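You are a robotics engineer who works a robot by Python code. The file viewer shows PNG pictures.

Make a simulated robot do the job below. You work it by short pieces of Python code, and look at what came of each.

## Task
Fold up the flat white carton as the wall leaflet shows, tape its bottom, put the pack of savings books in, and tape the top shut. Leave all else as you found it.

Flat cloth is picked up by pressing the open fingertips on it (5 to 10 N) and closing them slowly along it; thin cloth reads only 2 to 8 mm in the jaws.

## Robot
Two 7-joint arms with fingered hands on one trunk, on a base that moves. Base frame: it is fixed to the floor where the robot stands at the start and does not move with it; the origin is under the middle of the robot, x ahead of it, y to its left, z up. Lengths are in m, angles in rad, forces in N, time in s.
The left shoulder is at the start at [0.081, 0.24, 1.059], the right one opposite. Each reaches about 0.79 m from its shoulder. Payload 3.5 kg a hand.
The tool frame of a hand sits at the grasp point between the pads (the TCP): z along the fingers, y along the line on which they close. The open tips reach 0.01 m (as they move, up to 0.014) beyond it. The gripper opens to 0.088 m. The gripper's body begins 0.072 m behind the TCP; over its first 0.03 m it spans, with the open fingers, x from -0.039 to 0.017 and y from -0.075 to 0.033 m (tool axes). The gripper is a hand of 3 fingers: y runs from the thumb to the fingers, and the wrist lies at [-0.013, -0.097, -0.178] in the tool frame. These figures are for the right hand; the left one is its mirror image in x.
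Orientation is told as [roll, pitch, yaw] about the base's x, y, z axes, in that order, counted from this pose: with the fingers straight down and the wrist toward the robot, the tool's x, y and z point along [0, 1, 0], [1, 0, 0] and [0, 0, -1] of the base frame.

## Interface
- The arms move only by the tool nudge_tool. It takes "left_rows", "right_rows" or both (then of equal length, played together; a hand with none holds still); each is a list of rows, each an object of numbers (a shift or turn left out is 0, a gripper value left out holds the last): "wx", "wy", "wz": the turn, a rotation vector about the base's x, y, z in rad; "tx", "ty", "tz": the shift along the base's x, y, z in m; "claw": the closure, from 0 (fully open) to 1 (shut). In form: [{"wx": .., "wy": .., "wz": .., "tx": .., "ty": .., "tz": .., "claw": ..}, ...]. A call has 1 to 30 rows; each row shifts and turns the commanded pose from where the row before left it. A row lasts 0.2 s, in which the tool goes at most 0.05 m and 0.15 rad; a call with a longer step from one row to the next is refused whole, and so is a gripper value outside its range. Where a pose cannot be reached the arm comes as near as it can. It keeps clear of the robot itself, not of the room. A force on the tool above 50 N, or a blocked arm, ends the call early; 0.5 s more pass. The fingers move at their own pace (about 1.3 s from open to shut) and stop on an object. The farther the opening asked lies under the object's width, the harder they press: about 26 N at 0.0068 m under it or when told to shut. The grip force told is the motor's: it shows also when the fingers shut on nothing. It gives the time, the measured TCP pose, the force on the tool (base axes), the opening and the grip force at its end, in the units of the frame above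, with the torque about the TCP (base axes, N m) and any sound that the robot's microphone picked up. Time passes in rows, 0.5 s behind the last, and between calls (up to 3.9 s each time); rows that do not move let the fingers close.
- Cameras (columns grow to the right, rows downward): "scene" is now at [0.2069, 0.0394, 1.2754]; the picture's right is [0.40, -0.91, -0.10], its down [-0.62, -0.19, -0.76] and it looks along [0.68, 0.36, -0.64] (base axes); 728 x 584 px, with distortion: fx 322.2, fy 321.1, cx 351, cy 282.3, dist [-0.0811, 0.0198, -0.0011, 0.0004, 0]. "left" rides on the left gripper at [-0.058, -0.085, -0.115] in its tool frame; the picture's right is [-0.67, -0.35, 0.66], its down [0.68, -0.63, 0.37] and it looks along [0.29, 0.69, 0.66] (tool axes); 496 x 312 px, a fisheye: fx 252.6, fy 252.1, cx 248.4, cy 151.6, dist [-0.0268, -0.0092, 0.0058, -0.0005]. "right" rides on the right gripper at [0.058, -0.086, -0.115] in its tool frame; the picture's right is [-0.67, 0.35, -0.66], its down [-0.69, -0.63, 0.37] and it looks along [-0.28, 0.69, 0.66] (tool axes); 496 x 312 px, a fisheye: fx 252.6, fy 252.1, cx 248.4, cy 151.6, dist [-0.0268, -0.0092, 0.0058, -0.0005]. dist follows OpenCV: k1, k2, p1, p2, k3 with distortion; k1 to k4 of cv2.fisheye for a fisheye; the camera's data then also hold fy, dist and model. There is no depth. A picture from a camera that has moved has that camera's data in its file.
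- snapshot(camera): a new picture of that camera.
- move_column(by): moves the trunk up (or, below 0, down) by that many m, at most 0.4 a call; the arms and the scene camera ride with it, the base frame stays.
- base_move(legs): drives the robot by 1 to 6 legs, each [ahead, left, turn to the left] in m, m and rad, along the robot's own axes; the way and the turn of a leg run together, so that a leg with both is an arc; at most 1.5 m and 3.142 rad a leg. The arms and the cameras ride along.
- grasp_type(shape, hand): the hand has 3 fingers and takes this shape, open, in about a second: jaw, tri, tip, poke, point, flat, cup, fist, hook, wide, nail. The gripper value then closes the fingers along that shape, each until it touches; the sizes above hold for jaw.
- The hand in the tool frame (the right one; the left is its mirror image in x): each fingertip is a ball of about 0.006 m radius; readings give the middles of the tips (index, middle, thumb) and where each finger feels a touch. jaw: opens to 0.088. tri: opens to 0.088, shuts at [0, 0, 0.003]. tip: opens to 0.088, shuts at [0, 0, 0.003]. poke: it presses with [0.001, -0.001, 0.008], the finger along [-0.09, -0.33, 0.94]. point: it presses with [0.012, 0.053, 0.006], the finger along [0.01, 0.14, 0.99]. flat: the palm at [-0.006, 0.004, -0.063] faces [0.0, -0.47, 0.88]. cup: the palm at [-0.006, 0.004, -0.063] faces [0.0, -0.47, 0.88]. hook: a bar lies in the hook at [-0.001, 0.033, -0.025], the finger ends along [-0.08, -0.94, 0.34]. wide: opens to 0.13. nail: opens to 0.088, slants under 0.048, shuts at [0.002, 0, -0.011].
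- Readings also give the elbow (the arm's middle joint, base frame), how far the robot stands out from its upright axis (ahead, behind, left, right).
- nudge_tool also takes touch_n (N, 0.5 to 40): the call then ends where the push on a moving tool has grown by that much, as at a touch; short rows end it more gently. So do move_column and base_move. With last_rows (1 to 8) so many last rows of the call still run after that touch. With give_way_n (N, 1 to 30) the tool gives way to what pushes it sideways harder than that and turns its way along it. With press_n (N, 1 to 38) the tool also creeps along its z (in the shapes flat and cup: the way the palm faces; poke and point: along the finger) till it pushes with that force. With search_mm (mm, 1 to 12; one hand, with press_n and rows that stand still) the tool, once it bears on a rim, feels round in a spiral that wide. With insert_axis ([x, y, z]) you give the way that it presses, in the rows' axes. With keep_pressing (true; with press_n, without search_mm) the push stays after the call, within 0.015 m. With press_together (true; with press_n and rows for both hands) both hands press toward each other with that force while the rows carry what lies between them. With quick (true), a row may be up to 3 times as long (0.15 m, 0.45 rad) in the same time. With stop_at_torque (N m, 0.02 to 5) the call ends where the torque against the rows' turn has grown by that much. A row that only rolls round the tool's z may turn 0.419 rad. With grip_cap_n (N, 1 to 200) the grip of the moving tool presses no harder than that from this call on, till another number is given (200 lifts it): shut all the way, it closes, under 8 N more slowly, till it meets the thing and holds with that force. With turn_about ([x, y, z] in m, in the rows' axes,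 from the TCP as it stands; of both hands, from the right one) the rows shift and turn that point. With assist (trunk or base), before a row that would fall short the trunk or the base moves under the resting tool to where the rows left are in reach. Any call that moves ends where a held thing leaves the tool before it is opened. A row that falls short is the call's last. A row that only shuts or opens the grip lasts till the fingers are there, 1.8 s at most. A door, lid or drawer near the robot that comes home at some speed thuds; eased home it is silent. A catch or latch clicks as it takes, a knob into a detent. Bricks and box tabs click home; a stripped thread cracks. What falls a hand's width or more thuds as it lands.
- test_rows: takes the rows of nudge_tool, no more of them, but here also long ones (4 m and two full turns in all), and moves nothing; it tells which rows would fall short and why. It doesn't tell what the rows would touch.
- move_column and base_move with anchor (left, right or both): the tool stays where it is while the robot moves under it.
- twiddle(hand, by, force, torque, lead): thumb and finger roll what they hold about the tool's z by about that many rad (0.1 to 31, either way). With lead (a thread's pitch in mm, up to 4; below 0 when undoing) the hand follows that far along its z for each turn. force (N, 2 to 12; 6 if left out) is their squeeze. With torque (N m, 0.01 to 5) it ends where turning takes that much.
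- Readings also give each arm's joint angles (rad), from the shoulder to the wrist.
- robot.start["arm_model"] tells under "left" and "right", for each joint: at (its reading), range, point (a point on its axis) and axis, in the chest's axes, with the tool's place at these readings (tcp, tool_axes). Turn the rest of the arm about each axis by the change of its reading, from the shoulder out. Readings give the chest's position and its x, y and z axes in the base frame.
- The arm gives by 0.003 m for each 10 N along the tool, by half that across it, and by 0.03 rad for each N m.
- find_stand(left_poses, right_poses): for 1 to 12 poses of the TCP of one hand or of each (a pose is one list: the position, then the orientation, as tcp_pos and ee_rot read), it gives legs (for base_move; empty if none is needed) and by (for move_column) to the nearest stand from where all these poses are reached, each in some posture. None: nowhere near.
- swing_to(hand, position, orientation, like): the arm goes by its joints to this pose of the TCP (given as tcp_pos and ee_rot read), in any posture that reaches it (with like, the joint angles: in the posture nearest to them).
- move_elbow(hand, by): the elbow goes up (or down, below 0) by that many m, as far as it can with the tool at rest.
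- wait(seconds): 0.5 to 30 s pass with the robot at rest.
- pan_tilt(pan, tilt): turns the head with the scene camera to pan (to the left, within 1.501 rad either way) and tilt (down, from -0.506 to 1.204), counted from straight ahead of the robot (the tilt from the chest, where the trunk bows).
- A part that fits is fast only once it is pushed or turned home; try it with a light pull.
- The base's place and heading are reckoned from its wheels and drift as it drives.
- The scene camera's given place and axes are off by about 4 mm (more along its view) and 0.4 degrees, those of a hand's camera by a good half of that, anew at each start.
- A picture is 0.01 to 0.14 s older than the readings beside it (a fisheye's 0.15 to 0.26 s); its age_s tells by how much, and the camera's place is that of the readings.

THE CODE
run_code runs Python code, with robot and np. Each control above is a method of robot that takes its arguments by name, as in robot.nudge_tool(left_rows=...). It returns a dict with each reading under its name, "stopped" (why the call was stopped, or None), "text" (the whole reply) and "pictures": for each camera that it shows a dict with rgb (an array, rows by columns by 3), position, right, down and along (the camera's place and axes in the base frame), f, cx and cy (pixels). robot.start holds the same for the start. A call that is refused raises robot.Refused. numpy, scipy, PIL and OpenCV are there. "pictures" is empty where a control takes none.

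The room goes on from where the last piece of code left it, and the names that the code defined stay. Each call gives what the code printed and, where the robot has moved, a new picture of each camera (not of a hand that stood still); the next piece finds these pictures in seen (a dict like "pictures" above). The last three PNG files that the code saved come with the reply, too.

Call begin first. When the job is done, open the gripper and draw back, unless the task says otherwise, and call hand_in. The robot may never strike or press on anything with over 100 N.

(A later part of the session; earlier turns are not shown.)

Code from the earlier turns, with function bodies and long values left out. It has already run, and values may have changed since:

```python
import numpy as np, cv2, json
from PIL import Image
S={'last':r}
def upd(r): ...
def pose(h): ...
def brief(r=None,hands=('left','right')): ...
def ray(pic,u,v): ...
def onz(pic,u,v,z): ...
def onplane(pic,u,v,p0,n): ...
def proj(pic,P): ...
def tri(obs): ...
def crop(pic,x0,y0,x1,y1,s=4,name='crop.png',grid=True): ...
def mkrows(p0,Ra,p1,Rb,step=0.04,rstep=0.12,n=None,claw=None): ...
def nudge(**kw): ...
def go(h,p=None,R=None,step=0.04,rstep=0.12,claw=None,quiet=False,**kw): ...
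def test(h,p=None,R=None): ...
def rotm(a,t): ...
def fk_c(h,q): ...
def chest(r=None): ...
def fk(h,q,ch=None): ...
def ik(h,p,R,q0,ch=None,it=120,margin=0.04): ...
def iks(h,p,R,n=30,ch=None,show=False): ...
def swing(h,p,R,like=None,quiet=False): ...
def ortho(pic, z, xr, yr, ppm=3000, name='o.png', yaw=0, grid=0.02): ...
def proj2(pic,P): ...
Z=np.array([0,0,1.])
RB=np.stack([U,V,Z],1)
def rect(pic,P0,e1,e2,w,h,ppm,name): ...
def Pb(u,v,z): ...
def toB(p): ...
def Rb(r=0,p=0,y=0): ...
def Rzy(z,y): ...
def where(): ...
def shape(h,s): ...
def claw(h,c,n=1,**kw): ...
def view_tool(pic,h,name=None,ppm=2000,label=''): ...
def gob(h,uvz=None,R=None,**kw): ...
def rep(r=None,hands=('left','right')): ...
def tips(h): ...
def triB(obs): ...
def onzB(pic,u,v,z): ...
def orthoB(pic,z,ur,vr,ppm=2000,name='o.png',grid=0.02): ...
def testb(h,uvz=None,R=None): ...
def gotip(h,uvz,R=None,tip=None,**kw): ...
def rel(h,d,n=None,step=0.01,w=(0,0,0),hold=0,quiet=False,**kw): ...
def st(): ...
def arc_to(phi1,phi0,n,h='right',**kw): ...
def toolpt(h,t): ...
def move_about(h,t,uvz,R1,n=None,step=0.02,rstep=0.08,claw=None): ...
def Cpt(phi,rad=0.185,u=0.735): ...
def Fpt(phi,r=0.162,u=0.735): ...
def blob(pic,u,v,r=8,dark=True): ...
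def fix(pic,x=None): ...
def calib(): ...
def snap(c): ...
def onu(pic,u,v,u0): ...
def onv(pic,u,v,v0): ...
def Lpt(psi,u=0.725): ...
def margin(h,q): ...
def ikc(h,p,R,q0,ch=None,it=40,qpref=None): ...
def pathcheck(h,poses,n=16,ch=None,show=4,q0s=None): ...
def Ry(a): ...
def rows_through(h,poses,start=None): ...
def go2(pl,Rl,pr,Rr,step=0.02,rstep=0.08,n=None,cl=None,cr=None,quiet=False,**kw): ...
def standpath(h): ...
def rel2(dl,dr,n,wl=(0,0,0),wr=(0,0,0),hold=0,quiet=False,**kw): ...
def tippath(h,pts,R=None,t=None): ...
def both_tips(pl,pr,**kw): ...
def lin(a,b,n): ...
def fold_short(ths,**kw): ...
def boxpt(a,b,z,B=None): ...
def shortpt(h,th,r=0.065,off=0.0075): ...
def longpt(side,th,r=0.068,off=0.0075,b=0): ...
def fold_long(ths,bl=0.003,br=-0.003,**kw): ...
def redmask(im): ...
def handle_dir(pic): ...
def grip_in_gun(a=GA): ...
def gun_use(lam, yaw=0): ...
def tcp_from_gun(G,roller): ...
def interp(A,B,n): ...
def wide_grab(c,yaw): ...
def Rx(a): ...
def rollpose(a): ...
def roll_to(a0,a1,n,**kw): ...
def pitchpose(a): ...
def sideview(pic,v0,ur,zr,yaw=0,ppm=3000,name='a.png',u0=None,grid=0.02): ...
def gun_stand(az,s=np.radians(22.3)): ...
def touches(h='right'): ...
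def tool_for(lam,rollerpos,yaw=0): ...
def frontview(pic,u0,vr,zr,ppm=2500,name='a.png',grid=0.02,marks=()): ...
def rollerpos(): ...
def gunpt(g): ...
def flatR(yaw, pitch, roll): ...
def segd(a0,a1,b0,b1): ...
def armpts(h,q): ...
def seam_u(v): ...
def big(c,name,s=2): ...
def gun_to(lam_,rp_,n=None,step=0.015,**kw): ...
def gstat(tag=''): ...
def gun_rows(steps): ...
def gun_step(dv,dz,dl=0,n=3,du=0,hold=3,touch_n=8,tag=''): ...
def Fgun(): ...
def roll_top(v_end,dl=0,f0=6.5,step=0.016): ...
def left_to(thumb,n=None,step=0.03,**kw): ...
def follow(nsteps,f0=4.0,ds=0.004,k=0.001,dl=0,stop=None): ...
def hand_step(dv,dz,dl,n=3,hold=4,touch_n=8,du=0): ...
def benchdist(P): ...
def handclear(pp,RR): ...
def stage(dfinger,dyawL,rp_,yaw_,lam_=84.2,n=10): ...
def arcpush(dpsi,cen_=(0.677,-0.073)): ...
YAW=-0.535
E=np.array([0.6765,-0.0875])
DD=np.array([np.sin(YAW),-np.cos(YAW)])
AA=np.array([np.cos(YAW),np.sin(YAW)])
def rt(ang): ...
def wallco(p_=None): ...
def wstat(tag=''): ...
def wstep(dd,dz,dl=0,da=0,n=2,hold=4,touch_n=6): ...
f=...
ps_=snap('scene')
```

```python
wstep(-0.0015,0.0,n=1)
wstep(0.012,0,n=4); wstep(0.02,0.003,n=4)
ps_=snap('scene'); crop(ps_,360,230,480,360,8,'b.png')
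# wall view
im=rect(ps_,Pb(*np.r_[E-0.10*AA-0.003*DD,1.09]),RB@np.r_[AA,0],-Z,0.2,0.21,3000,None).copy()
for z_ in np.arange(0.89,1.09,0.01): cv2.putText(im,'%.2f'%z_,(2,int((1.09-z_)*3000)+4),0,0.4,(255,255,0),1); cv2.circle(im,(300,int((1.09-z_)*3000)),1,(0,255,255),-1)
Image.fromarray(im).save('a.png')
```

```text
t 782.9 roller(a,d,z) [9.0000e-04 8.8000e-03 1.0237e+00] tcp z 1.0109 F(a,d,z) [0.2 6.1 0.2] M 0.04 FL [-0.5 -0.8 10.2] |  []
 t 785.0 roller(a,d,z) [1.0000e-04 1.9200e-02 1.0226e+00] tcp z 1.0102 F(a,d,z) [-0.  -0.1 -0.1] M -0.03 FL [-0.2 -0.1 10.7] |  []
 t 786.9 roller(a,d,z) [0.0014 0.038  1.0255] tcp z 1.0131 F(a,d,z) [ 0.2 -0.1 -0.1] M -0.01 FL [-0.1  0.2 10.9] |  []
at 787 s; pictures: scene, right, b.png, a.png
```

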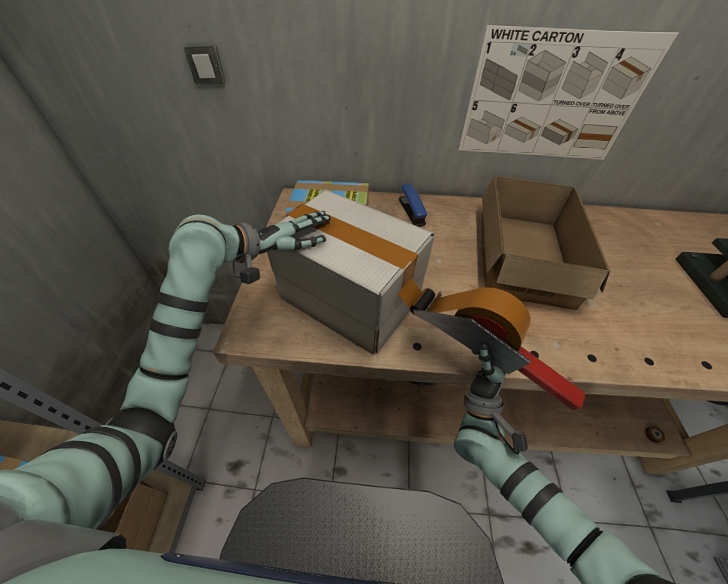

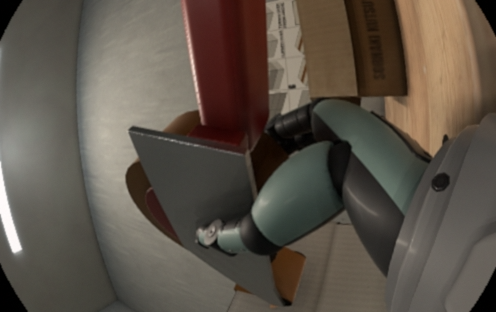

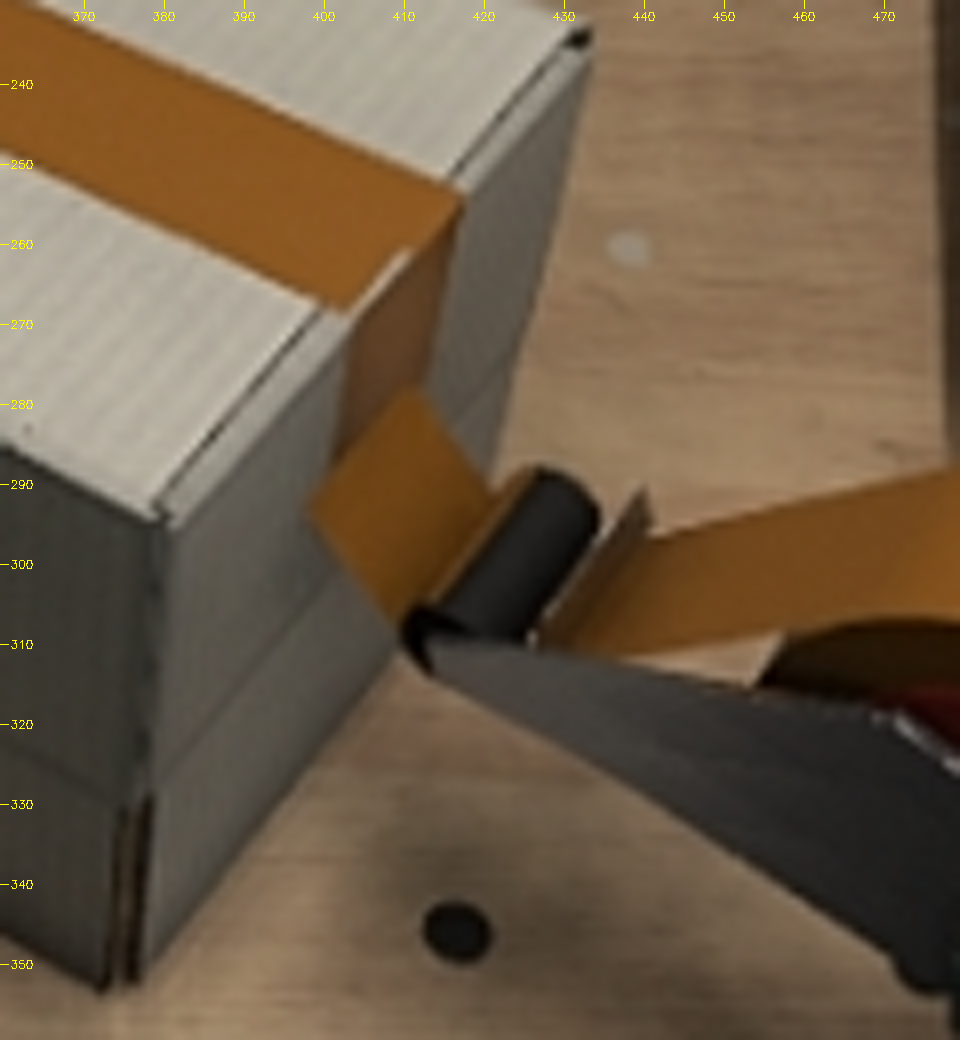

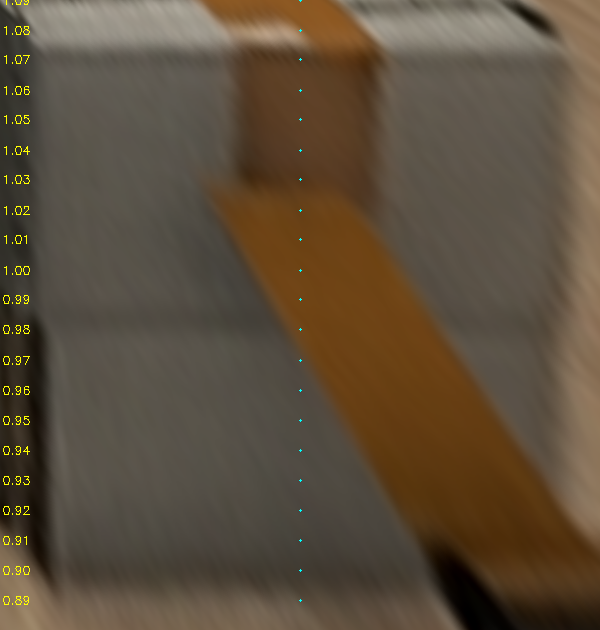

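```python
rollert=rt(24); E=E-0.002*DD
def wgo(lam_,d_,z_,a_=0,touch_n=4,step=0.012,rstep=0.06):
    rp_=np.r_[E+d_*DD+a_*AA,z_]; pp,RR=tool_for(lam_,rp_,YAW)
    rows_=move_about('right',rollert,rp_,RR,step=step,rstep=rstep)
    r_=nudge(right_rows=rows_+[{'tx':0.}]*3,touch_n=touch_n); wstat('lam %.0f'%lam_); return r_
wgo(90,0.03,1.012); wgo(70,0.025,1.01); wgo(58,0.02,1.008)
ps_=snap('scene'); crop(ps_,360,200,500,340,7,'b.png')
```

```text
lam 90 t 790.2 roller(a,d,z) [4.0000e-04 3.0300e-02 1.0122e+00] tcp z 1.0640 F(a,d,z) [ 0.1 -0.1 -0.2] M 0.00 FL [ 0.   0.  10.8] |  []
lam 70 t 793.2 roller(a,d,z) [-9.0000e-04  2.4600e-02  1.0102e+00] tcp z 1.1002 F(a,d,z) [-0.2 -0.2 -0.2] M -0.04 FL [-0.3  0.  10.5] |  []
lam 58 t 795.5 roller(a,d,z) [-0.0013  0.0205  1.0075] tcp z 1.1146 F(a,d,z) [-0.1 -0.1 -0.1] M -0.03 FL [-0.4  0.3 10.7] |  []
at 795 s; pictures: scene, right, b.png
```

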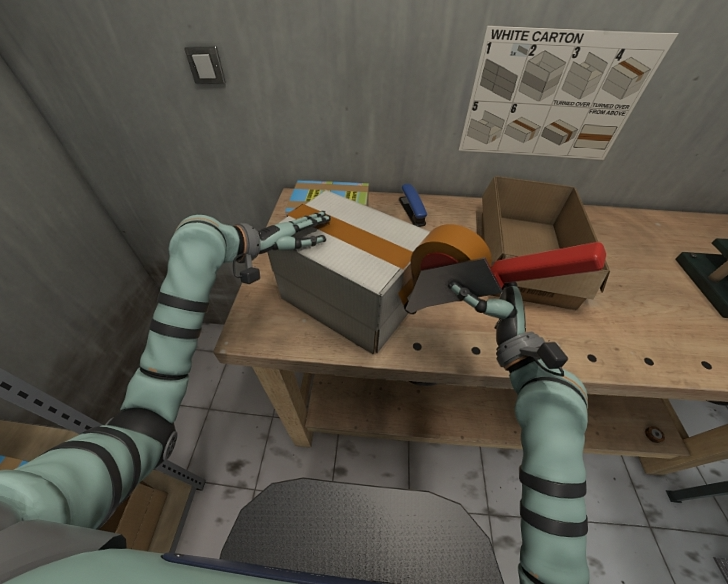

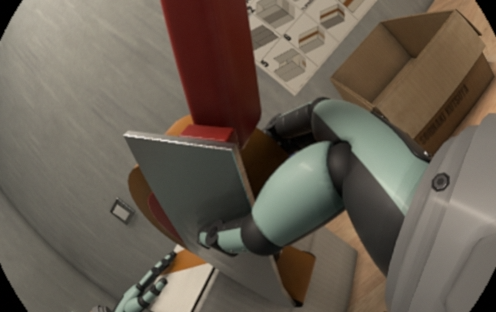

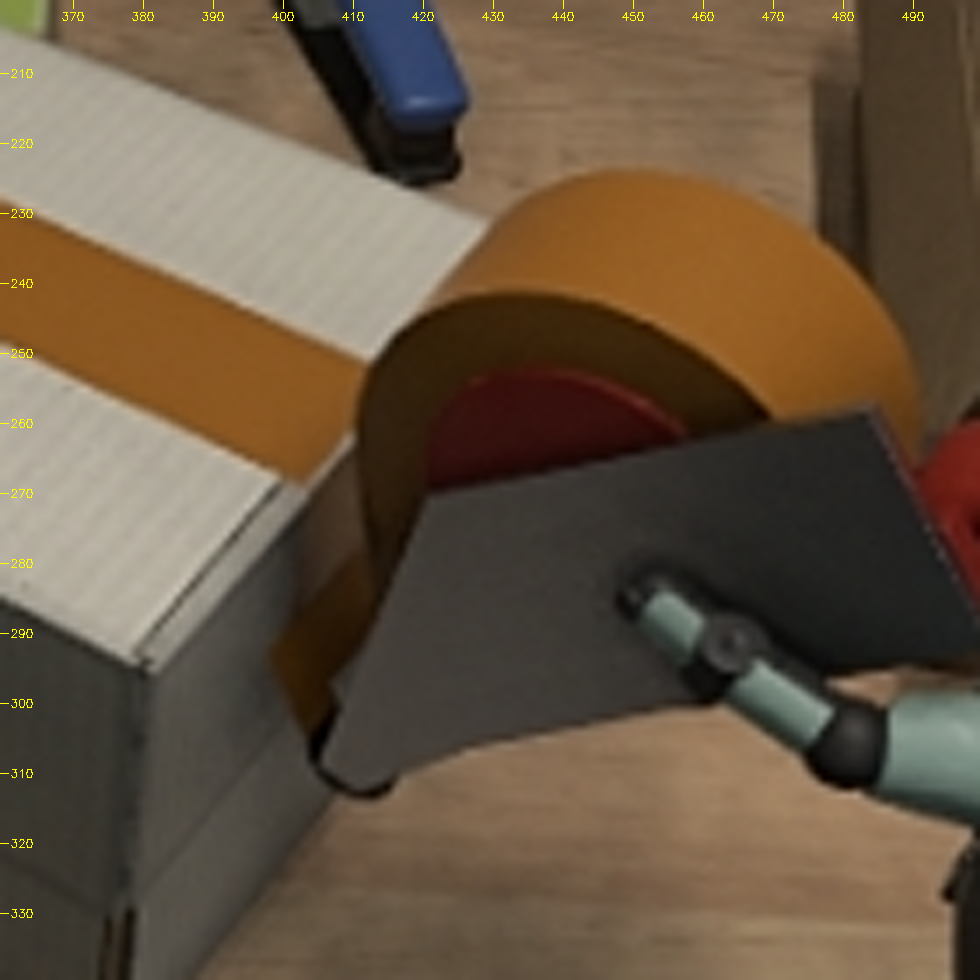

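```python
for lam_,d_,z_ in [(52,0.012,1.006),(47,0.009,1.006),(43,0.007,1.007)]:
    r=wgo(lam_,d_,z_,touch_n=3)
    if 'heard' in r['text']: break
ps_=snap('scene'); crop(ps_,360,200,500,340,7,'b.png')
```

```text
lam 52 t 797.4 roller(a,d,z) [0.0024 0.0115 1.0063] tcp z 1.1203 F(a,d,z) [ 0.3  0.1 -0. ] M -0.05 FL [ 0.1  0.6 11. ] |  []
lam 47 t 798.8 roller(a,d,z) [-0.0019  0.0082  1.0063] tcp z 1.1255 F(a,d,z) [ 0.  -0.2 -0.2] M -0.02 FL [ 0.2  1.  11.2] |  []
lam 43 t 800.0 roller(a,d,z) [-8.0000e-04  9.6000e-03  1.0073e+00] tcp z 1.1290 F(a,d,z) [-0.2  1.4  1.9] M -0.08 FL [0.9 0.6 5.3] | stopped in row 3 (right hand): the force []
at 800 s; pictures: scene, right, b.png
```

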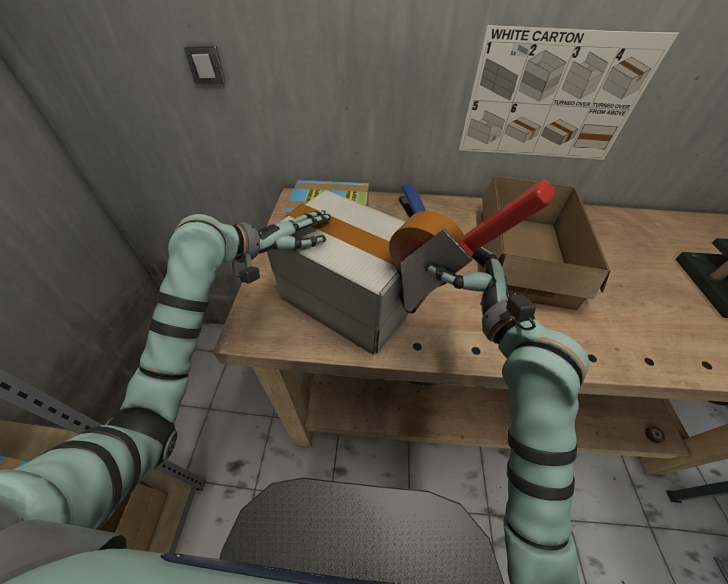

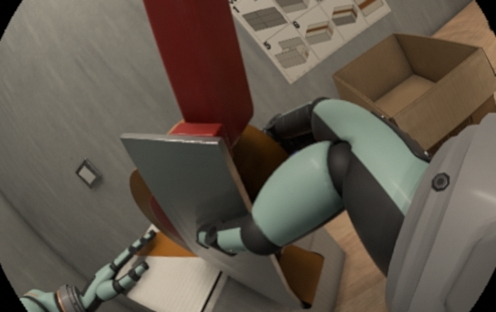

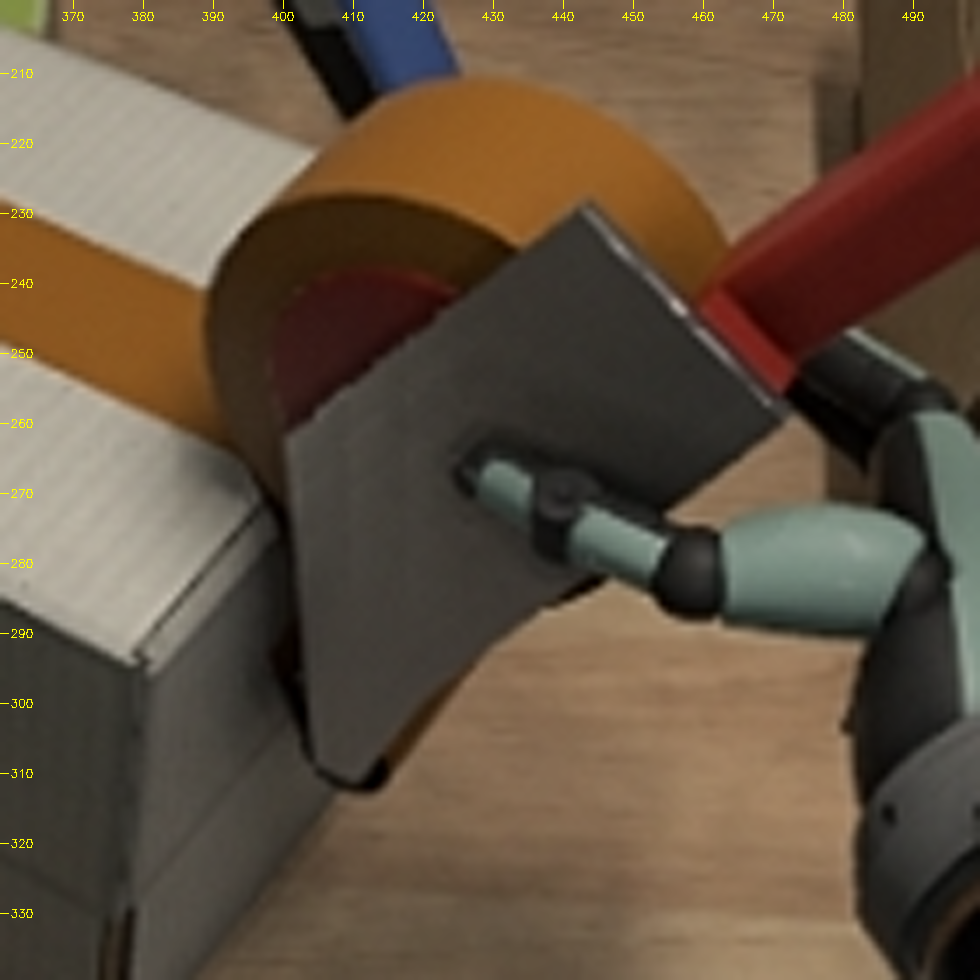

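```python
wstep(0.02,0.004,n=4); wstep(0.03,-0.015,n=4)
ps_=snap('scene'); crop(ps_,360,200,520,360,6,'b.png')
```

```text
t 802.9 roller(a,d,z) [-9.0000e-04  2.9000e-02  1.0111e+00] tcp z 1.1329 F(a,d,z) [-0.2  0.   0. ] M -0.05 FL [-0.1 -0.6  2.7] |  []
 t 805.4 roller(a,d,z) [-0.001   0.0598  0.9964] tcp z 1.1182 F(a,d,z) [0.  0.2 0.2] M -0.07 FL [-0.3 -0.2  3.5] |  []
at 805 s; pictures: scene, right, b.png
```

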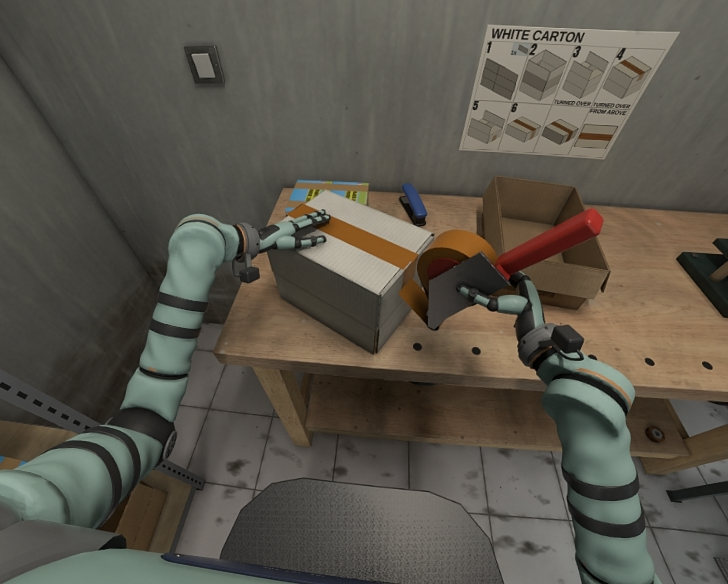

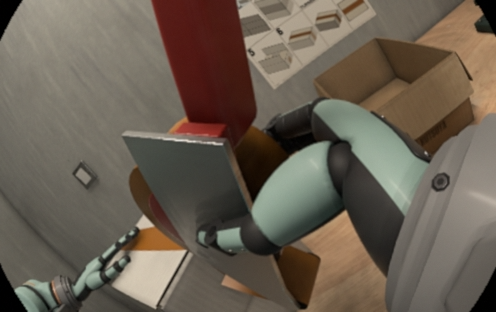

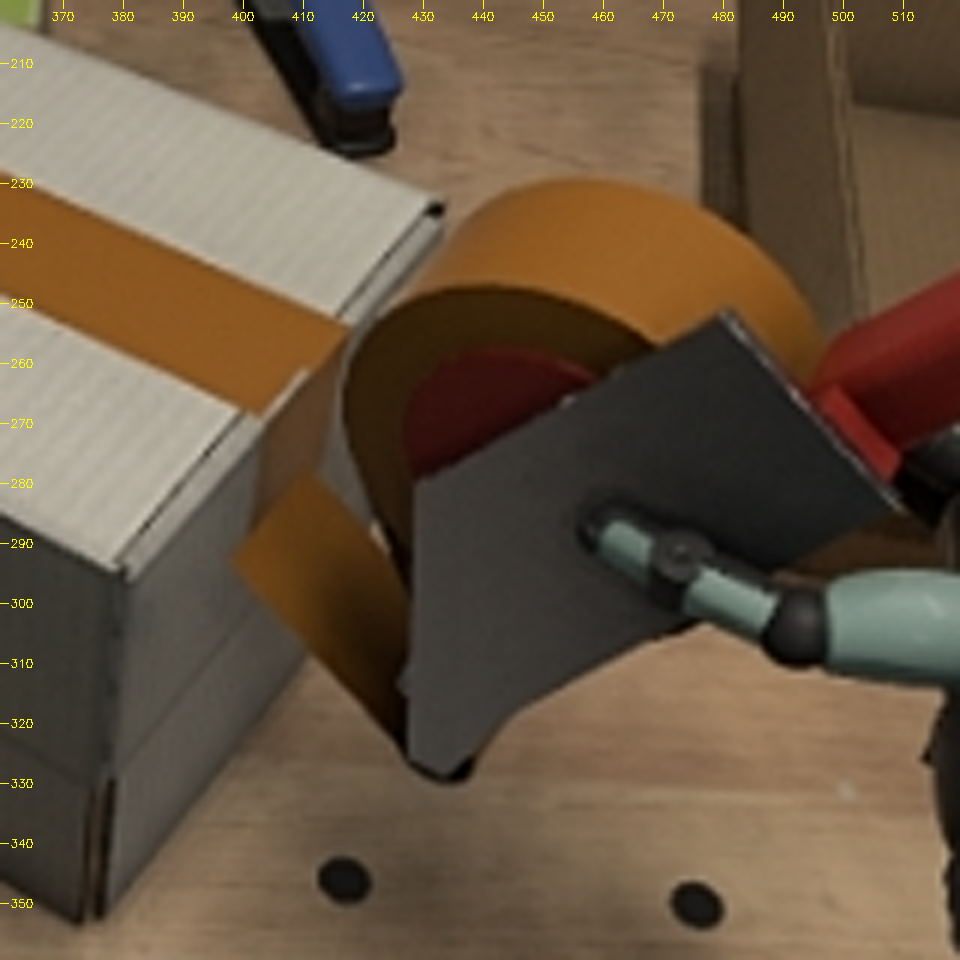

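```python
for i in range(4):
    r=rel('left',[0,0,-0.002],n=2,touch_n=8,hold=3,quiet=True)
    if toB(r['left_mean force'])[2]>8: break
wstat()
wgo(55,0.06,1.0)
pp,RRa=pose('right'); ctr=rollerpos()
for ang in (0.3,0.6):
    RRn=rotm(RB@np.r_[DD,0],ang)@RRa
    rows=move_about('right',rollert,ctr,RRn,step=0.02,rstep=0.08); t_=robot.test_rows(right_rows=rows)['text']; print(t_.split('\n')[0])
    print('wrist',toB(Pb(*ctr)-RRn@rollert+RRn@np.array([-0.013,-0.097,-0.178])))
    if t_.startswith('every'):
        r=nudge(right_rows=rows+[{'tx':0.}]*2,touch_n=4); wstat()
        if 'heard' in r['text']: break
ps_=snap('scene'); crop(ps_,360,200,520,360,6,'b.png')
```

```text
t 808.4 roller(a,d,z) [-0.001   0.0613  0.9973] tcp z 1.1190 F(a,d,z) [ 0.1 -0.1 -0.1] M -0.04 FL [0.3 1.5 8.1] |  []
lam 55 t 810.9 roller(a,d,z) [7.000e-04 5.900e-02 9.998e-01] tcp z 1.1106 F(a,d,z) [-0.  -0.2 -0.1] M -0.03 FL [0.2 2.1 9.7] |  []
every row is in reach
wrist [ 0.4194998  -0.28404307  1.0401123 ]
 t 813.1 roller(a,d,z) [2.000e-04 5.880e-02 9.992e-01] tcp z 1.1027 F(a,d,z) [-0.2  0.  -0.1] M -0.07 FL [-0.7  0.9  8.6] |  []
every row is in reach
wrist [ 0.41393516 -0.28074517  1.002378  ]
 t 815.3 roller(a,d,z) [7.0000e-04 5.8000e-02 1.0003e+00] tcp z 1.0876 F(a,d,z) [-0.1  0.3  0. ] M -0.02 FL [0.2 1.1 9.6] |  []
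at 815 s; pictures: scene, right, left, b.png
```

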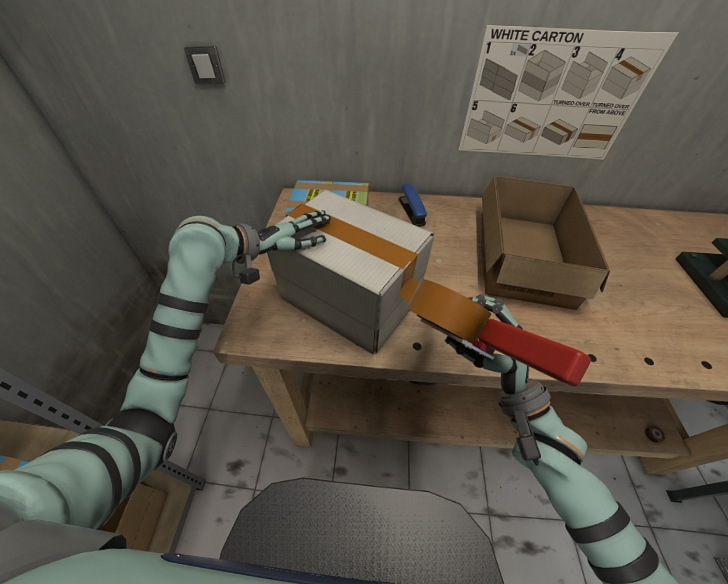

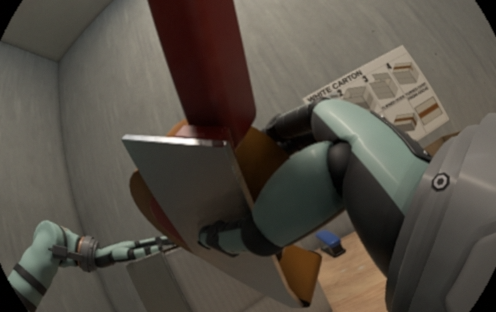

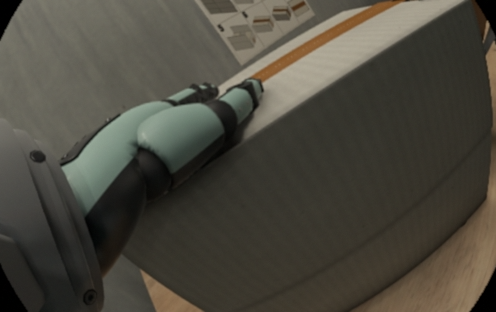

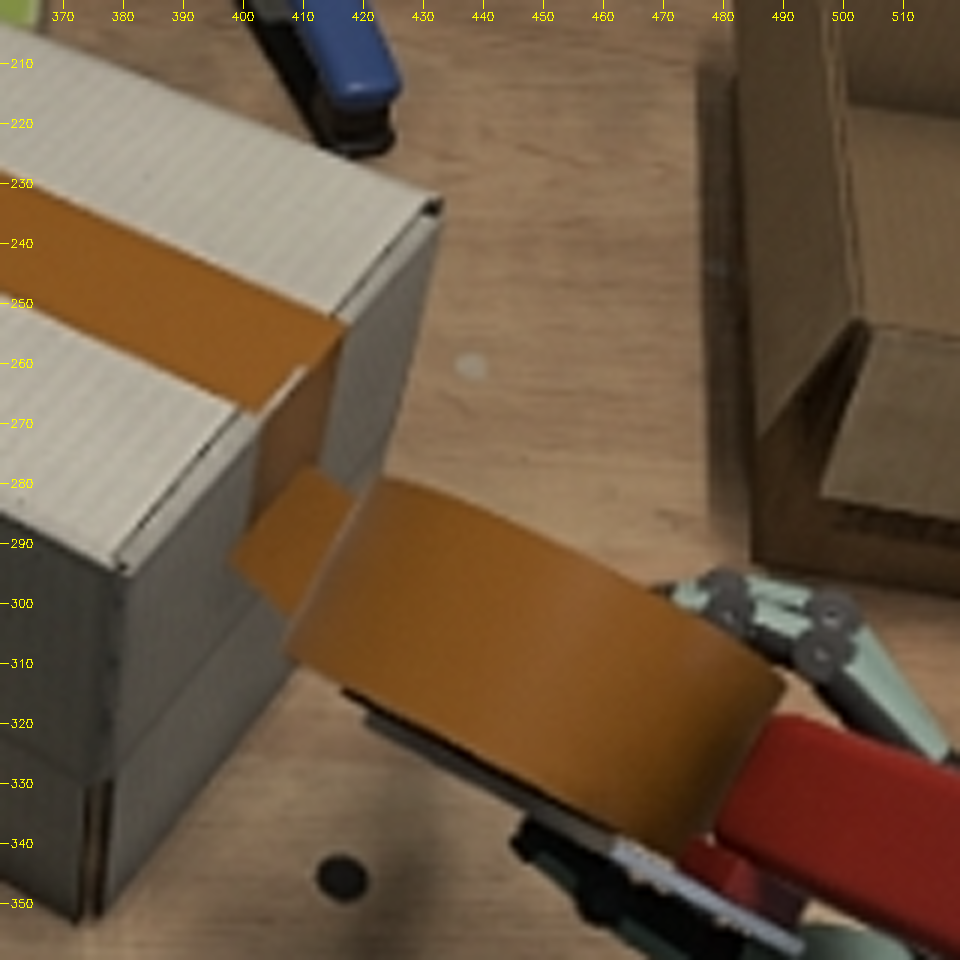

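```python
rollert=rt(20)
wgo(60,0.05,1.025)
wgo(58,0.02,1.027)
for i in range(6):
    f=wstep(-0.004,0,dl=0,touch_n=3,hold=3)
    if f>0.6 or 'heard' in S['last']['text']: break
ps_=snap('scene'); crop(ps_,360,200,500,340,7,'b.png'); pr=big('right','a.png')
```

```text
lam 60 t 819.5 roller(a,d,z) [6.0000e-04 5.0300e-02 1.0226e+00] tcp z 1.1328 F(a,d,z) [ 0.  -0.1  0. ] M -0.01 FL [0.2 0.8 9.8] |  []
lam 58 t 822.0 roller(a,d,z) [0.0012 0.0194 1.0286] tcp z 1.1402 F(a,d,z) [-0.2 -0.2 -0.1] M -0.05 FL [ 0.2  0.8 10. ] |  []
 t 823.3 roller(a,d,z) [0.0018 0.016  1.0275] tcp z 1.1392 F(a,d,z) [-0.  -0.1  0.2] M -0.02 FL [ 0.4  0.6 10.3] |  []
 t 824.8 roller(a,d,z) [0.0016 0.0131 1.0281] tcp z 1.1397 F(a,d,z) [-0.1 -0.  -0.1] M -0.05 FL [-0.1  1.2 10. ] |  []
 t 827.1 roller(a,d,z) [0.0019 0.0083 1.0277] tcp z 1.1394 F(a,d,z) [ 0.   0.  -0.2] M -0.07 FL [-0.4  0.7  8.9] |  []
 t 828.6 roller(a,d,z) [0.0014 0.0048 1.0273] tcp z 1.1390 F(a,d,z) [ 0.1 -0.1  0.1] M -0.06 FL [-0.2  0.5  9.7] |  []
 t 830.1 roller(a,d,z) [1.5000e-03 3.0000e-04 1.0286e+00] tcp z 1.1401 F(a,d,z) [ 0. -0.  0.] M -0.04 FL [-0.4  1.2 10. ] |  []
 t 831.4 roller(a,d,z) [ 3.0000e-04 -3.0000e-03  1.0273e+00] tcp z 1.1388 F(a,d,z) [ 0.  -0.   0.2] M -0.06 FL [-0.7  1.3  9.2] |  []
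at 831 s; pictures: scene, right, b.png, a.png
```

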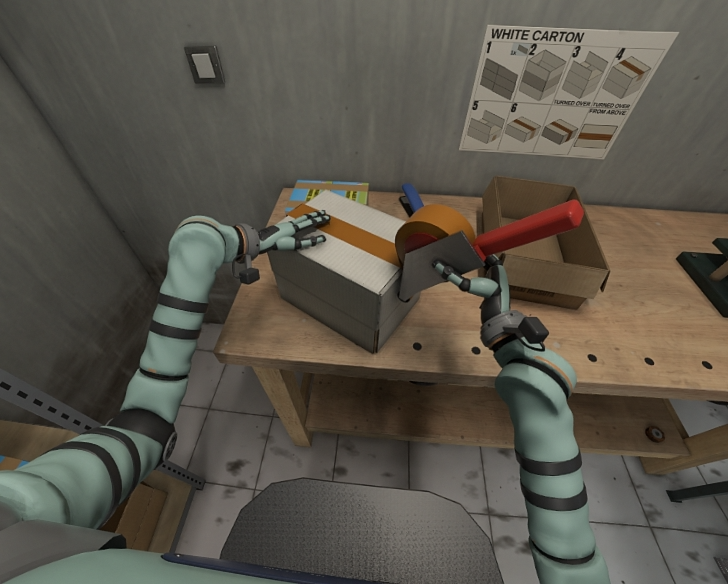

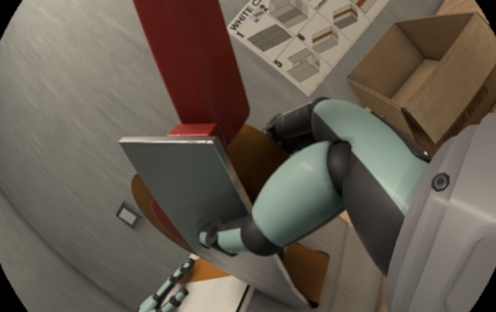

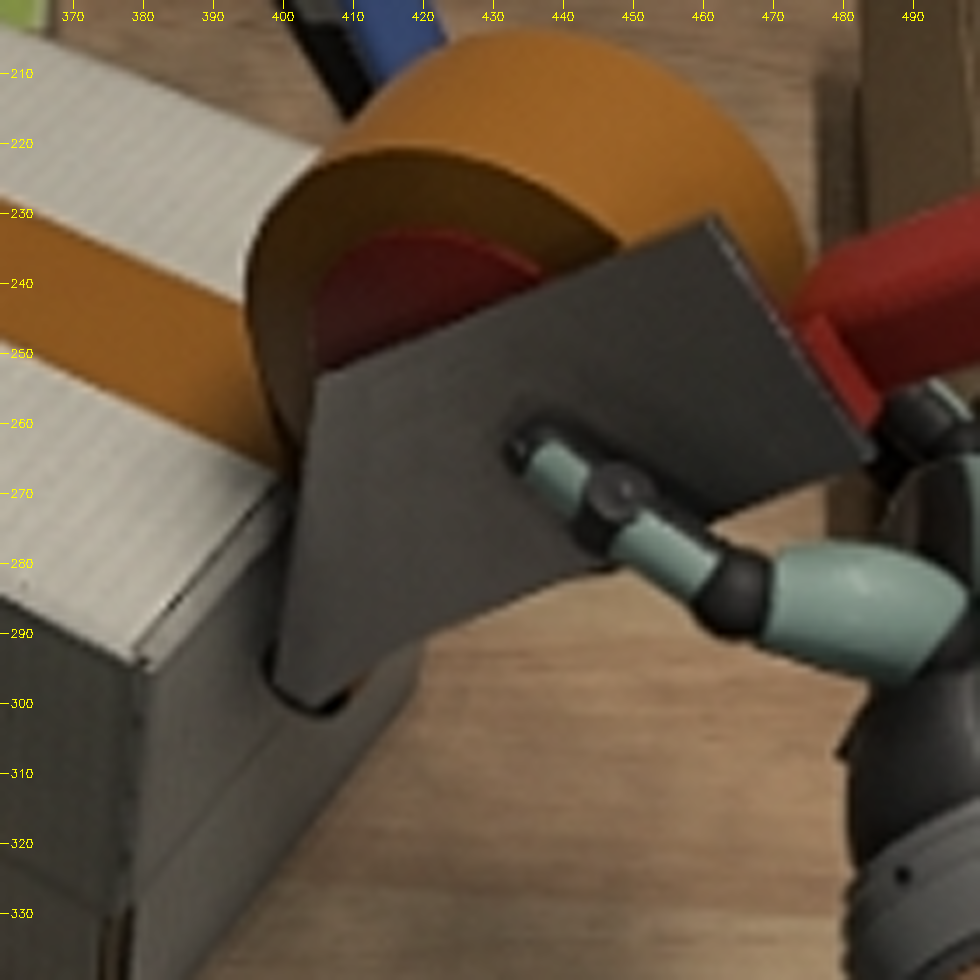

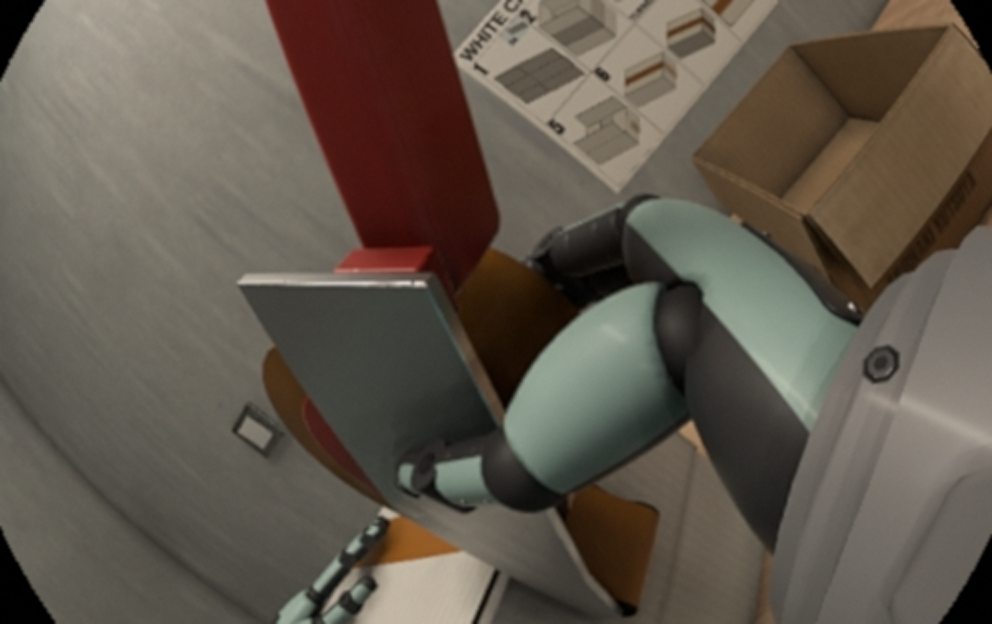

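```python
for i in range(6):
    f=wstep(-0.004,0.001,dl=0,touch_n=3,hold=3)
    if f>1.3 or 'heard' in S['last']['text']: break
ps_=snap('scene'); crop(ps_,360,200,500,340,7,'b.png'); pr=big('right','a.png')
```

```text
t 832.7 roller(a,d,z) [ 0.0019 -0.008   1.0288] tcp z 1.1403 F(a,d,z) [-0.   0.4 -0.3] M -0.10 FL [0.  1.8 9.6] |  []
 t 834.2 roller(a,d,z) [ 0.0014 -0.0114  1.0314] tcp z 1.1430 F(a,d,z) [0.1 0.9 0.1] M -0.10 FL [-0.3  1.8  9.6] |  []
 t 835.7 roller(a,d,z) [ 7.0000e-04 -1.4500e-02  1.0313e+00] tcp z 1.1429 F(a,d,z) [-0.1  0.4  0.1] M -0.09 FL [-0.1  1.   9.1] |  []
 t 837.2 roller(a,d,z) [ 0.002  -0.0187  1.0316] tcp z 1.1435 F(a,d,z) [-0.1  0.8  0.4] M -0.15 FL [0.6 1.2 9.9] |  []
 t 838.7 roller(a,d,z) [ 1.0000e-03 -2.2900e-02  1.0342e+00] tcp z 1.1461 F(a,d,z) [0.3 1.5 0.7] M -0.16 FL [-0.1  0.3 10. ] |  []
at 839 s; pictures: scene, right, b.png, a.png
```

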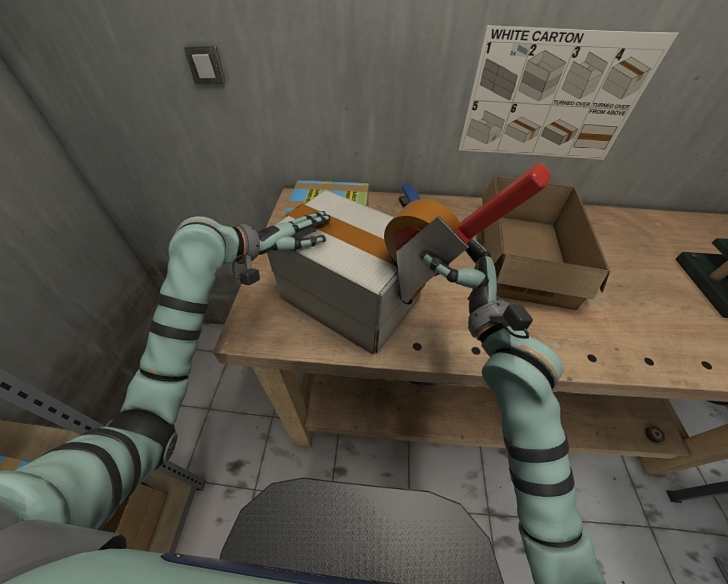

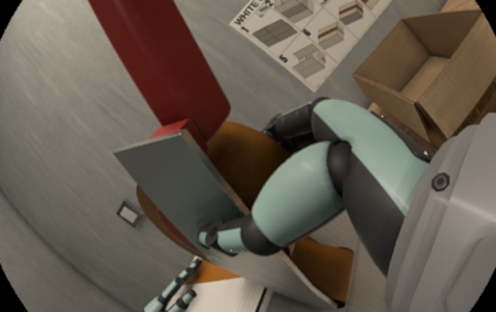

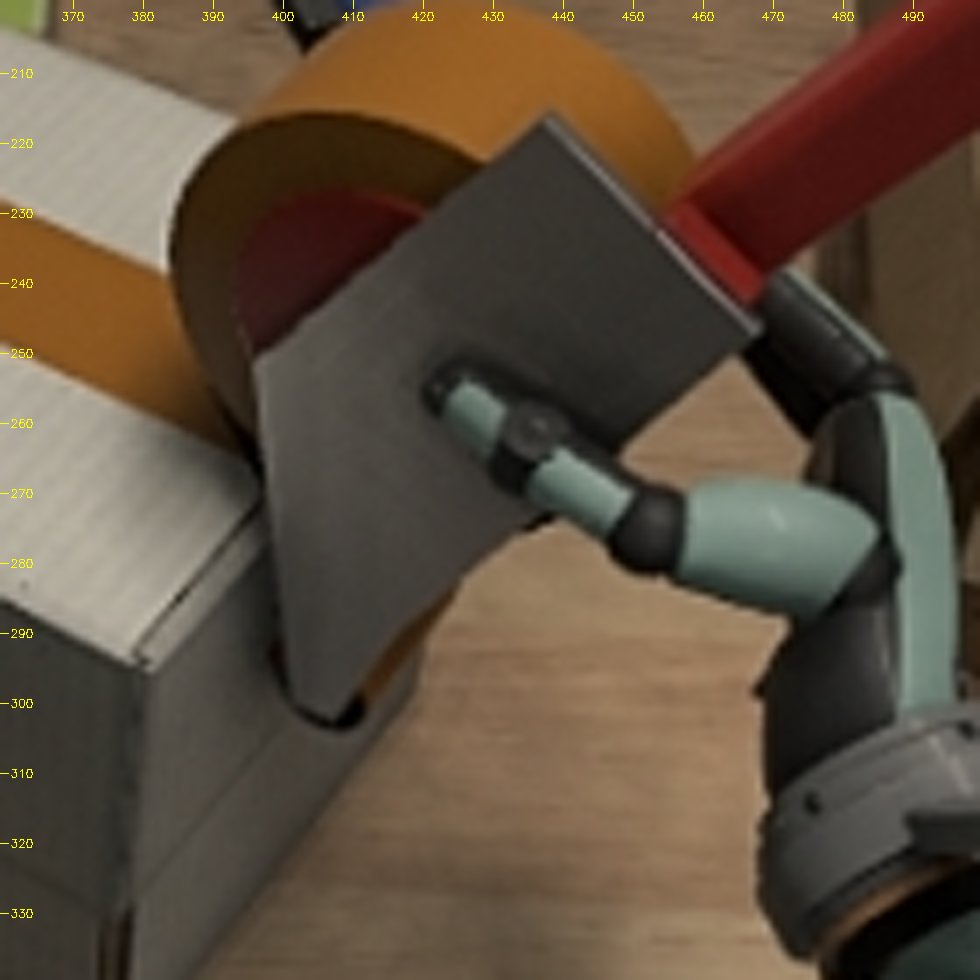

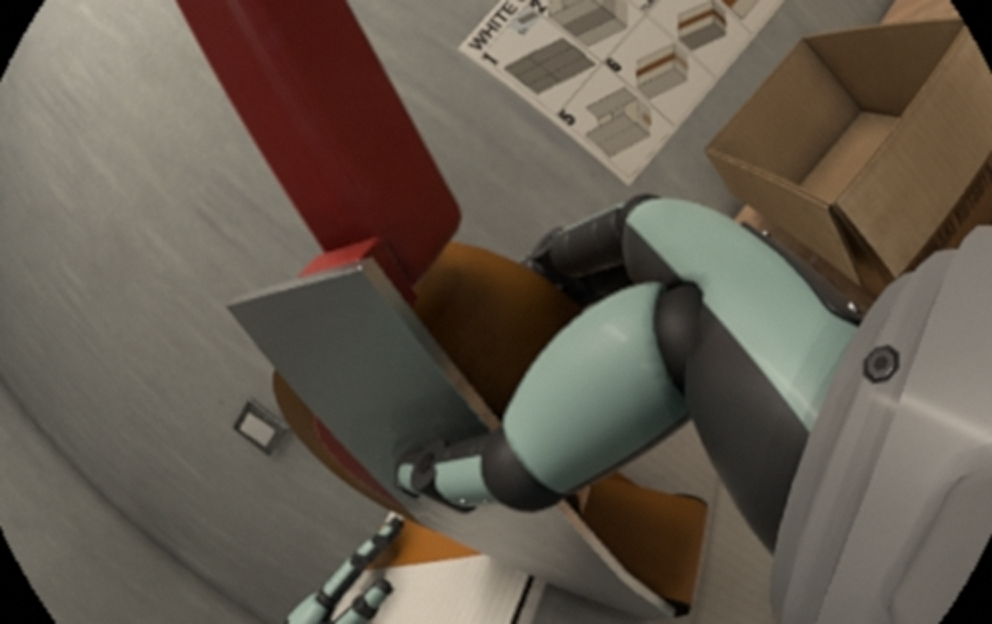

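```python
for i in range(3):
    wstep(0.035,0.0,dl=4,n=7,touch_n=3,hold=3)
    if 'heard' in S['last']['text']: break
ps_=snap('scene'); crop(ps_,360,200,540,380,5,'b.png')
```

```text
t 841.2 roller(a,d,z) [7.0000e-04 5.2000e-03 1.0374e+00] tcp z 1.1446 F(a,d,z) [-0.1  0.1  0.2] M -0.04 FL [0.1 0.5 9.5] |  []
 t 843.7 roller(a,d,z) [0.002  0.0338 1.0453] tcp z 1.1471 F(a,d,z) [-0.1 -0.1  0.1] M -0.08 FL [-0.6 -0.1  9.4] |  []
 t 846.2 roller(a,d,z) [0.0014 0.061  1.0505] tcp z 1.1460 F(a,d,z) [-0.2  0.4  0. ] M -0.08 FL [0.4 0.  9.9] |  []
at 846 s; pictures: scene, right, b.png
```

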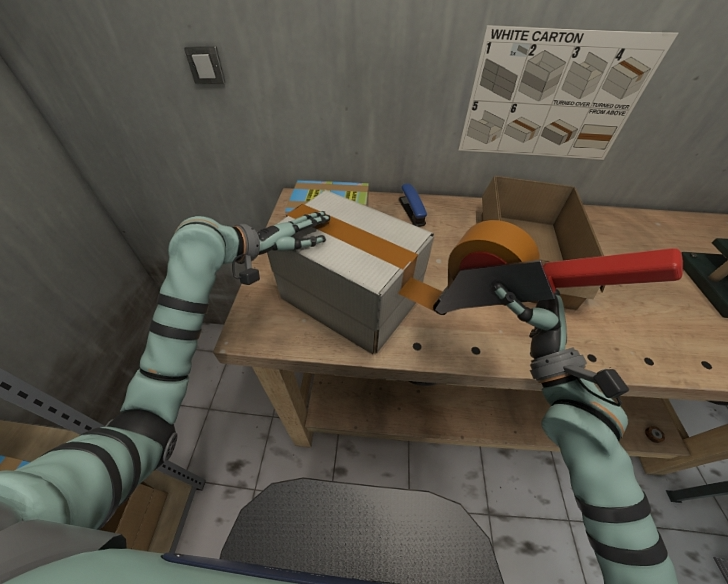

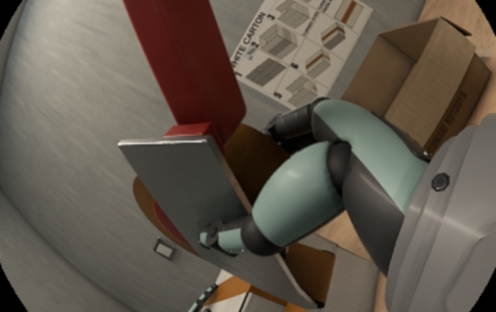

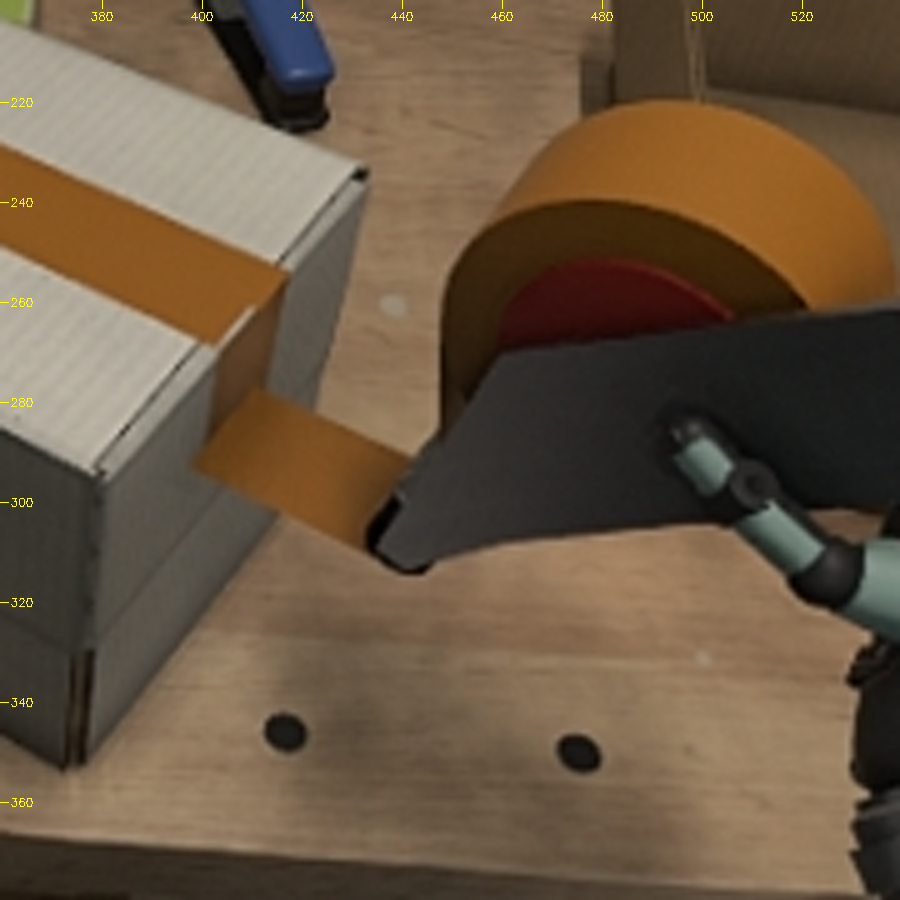

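```python
for i in range(4):
    r=rel('right',[-0.004,-0.025,0.0],n=5,touch_n=4,hold=3,quiet=True); f=wstat()
    if 'heard' in r['text'] or r['stopped'] or f<-0.8: break
ps_=snap('scene'); crop(ps_,360,200,600,400,4,'b.png')
```

```text
t 848.3 roller(a,d,z) [0.0105 0.084  1.0509] tcp z 1.1464 F(a,d,z) [0.2 0.1 0. ] M -0.02 FL [ 0.3 -0.9  9.7] |  ['heard: snap']
at 848 s; pictures: scene, right, b.png
```

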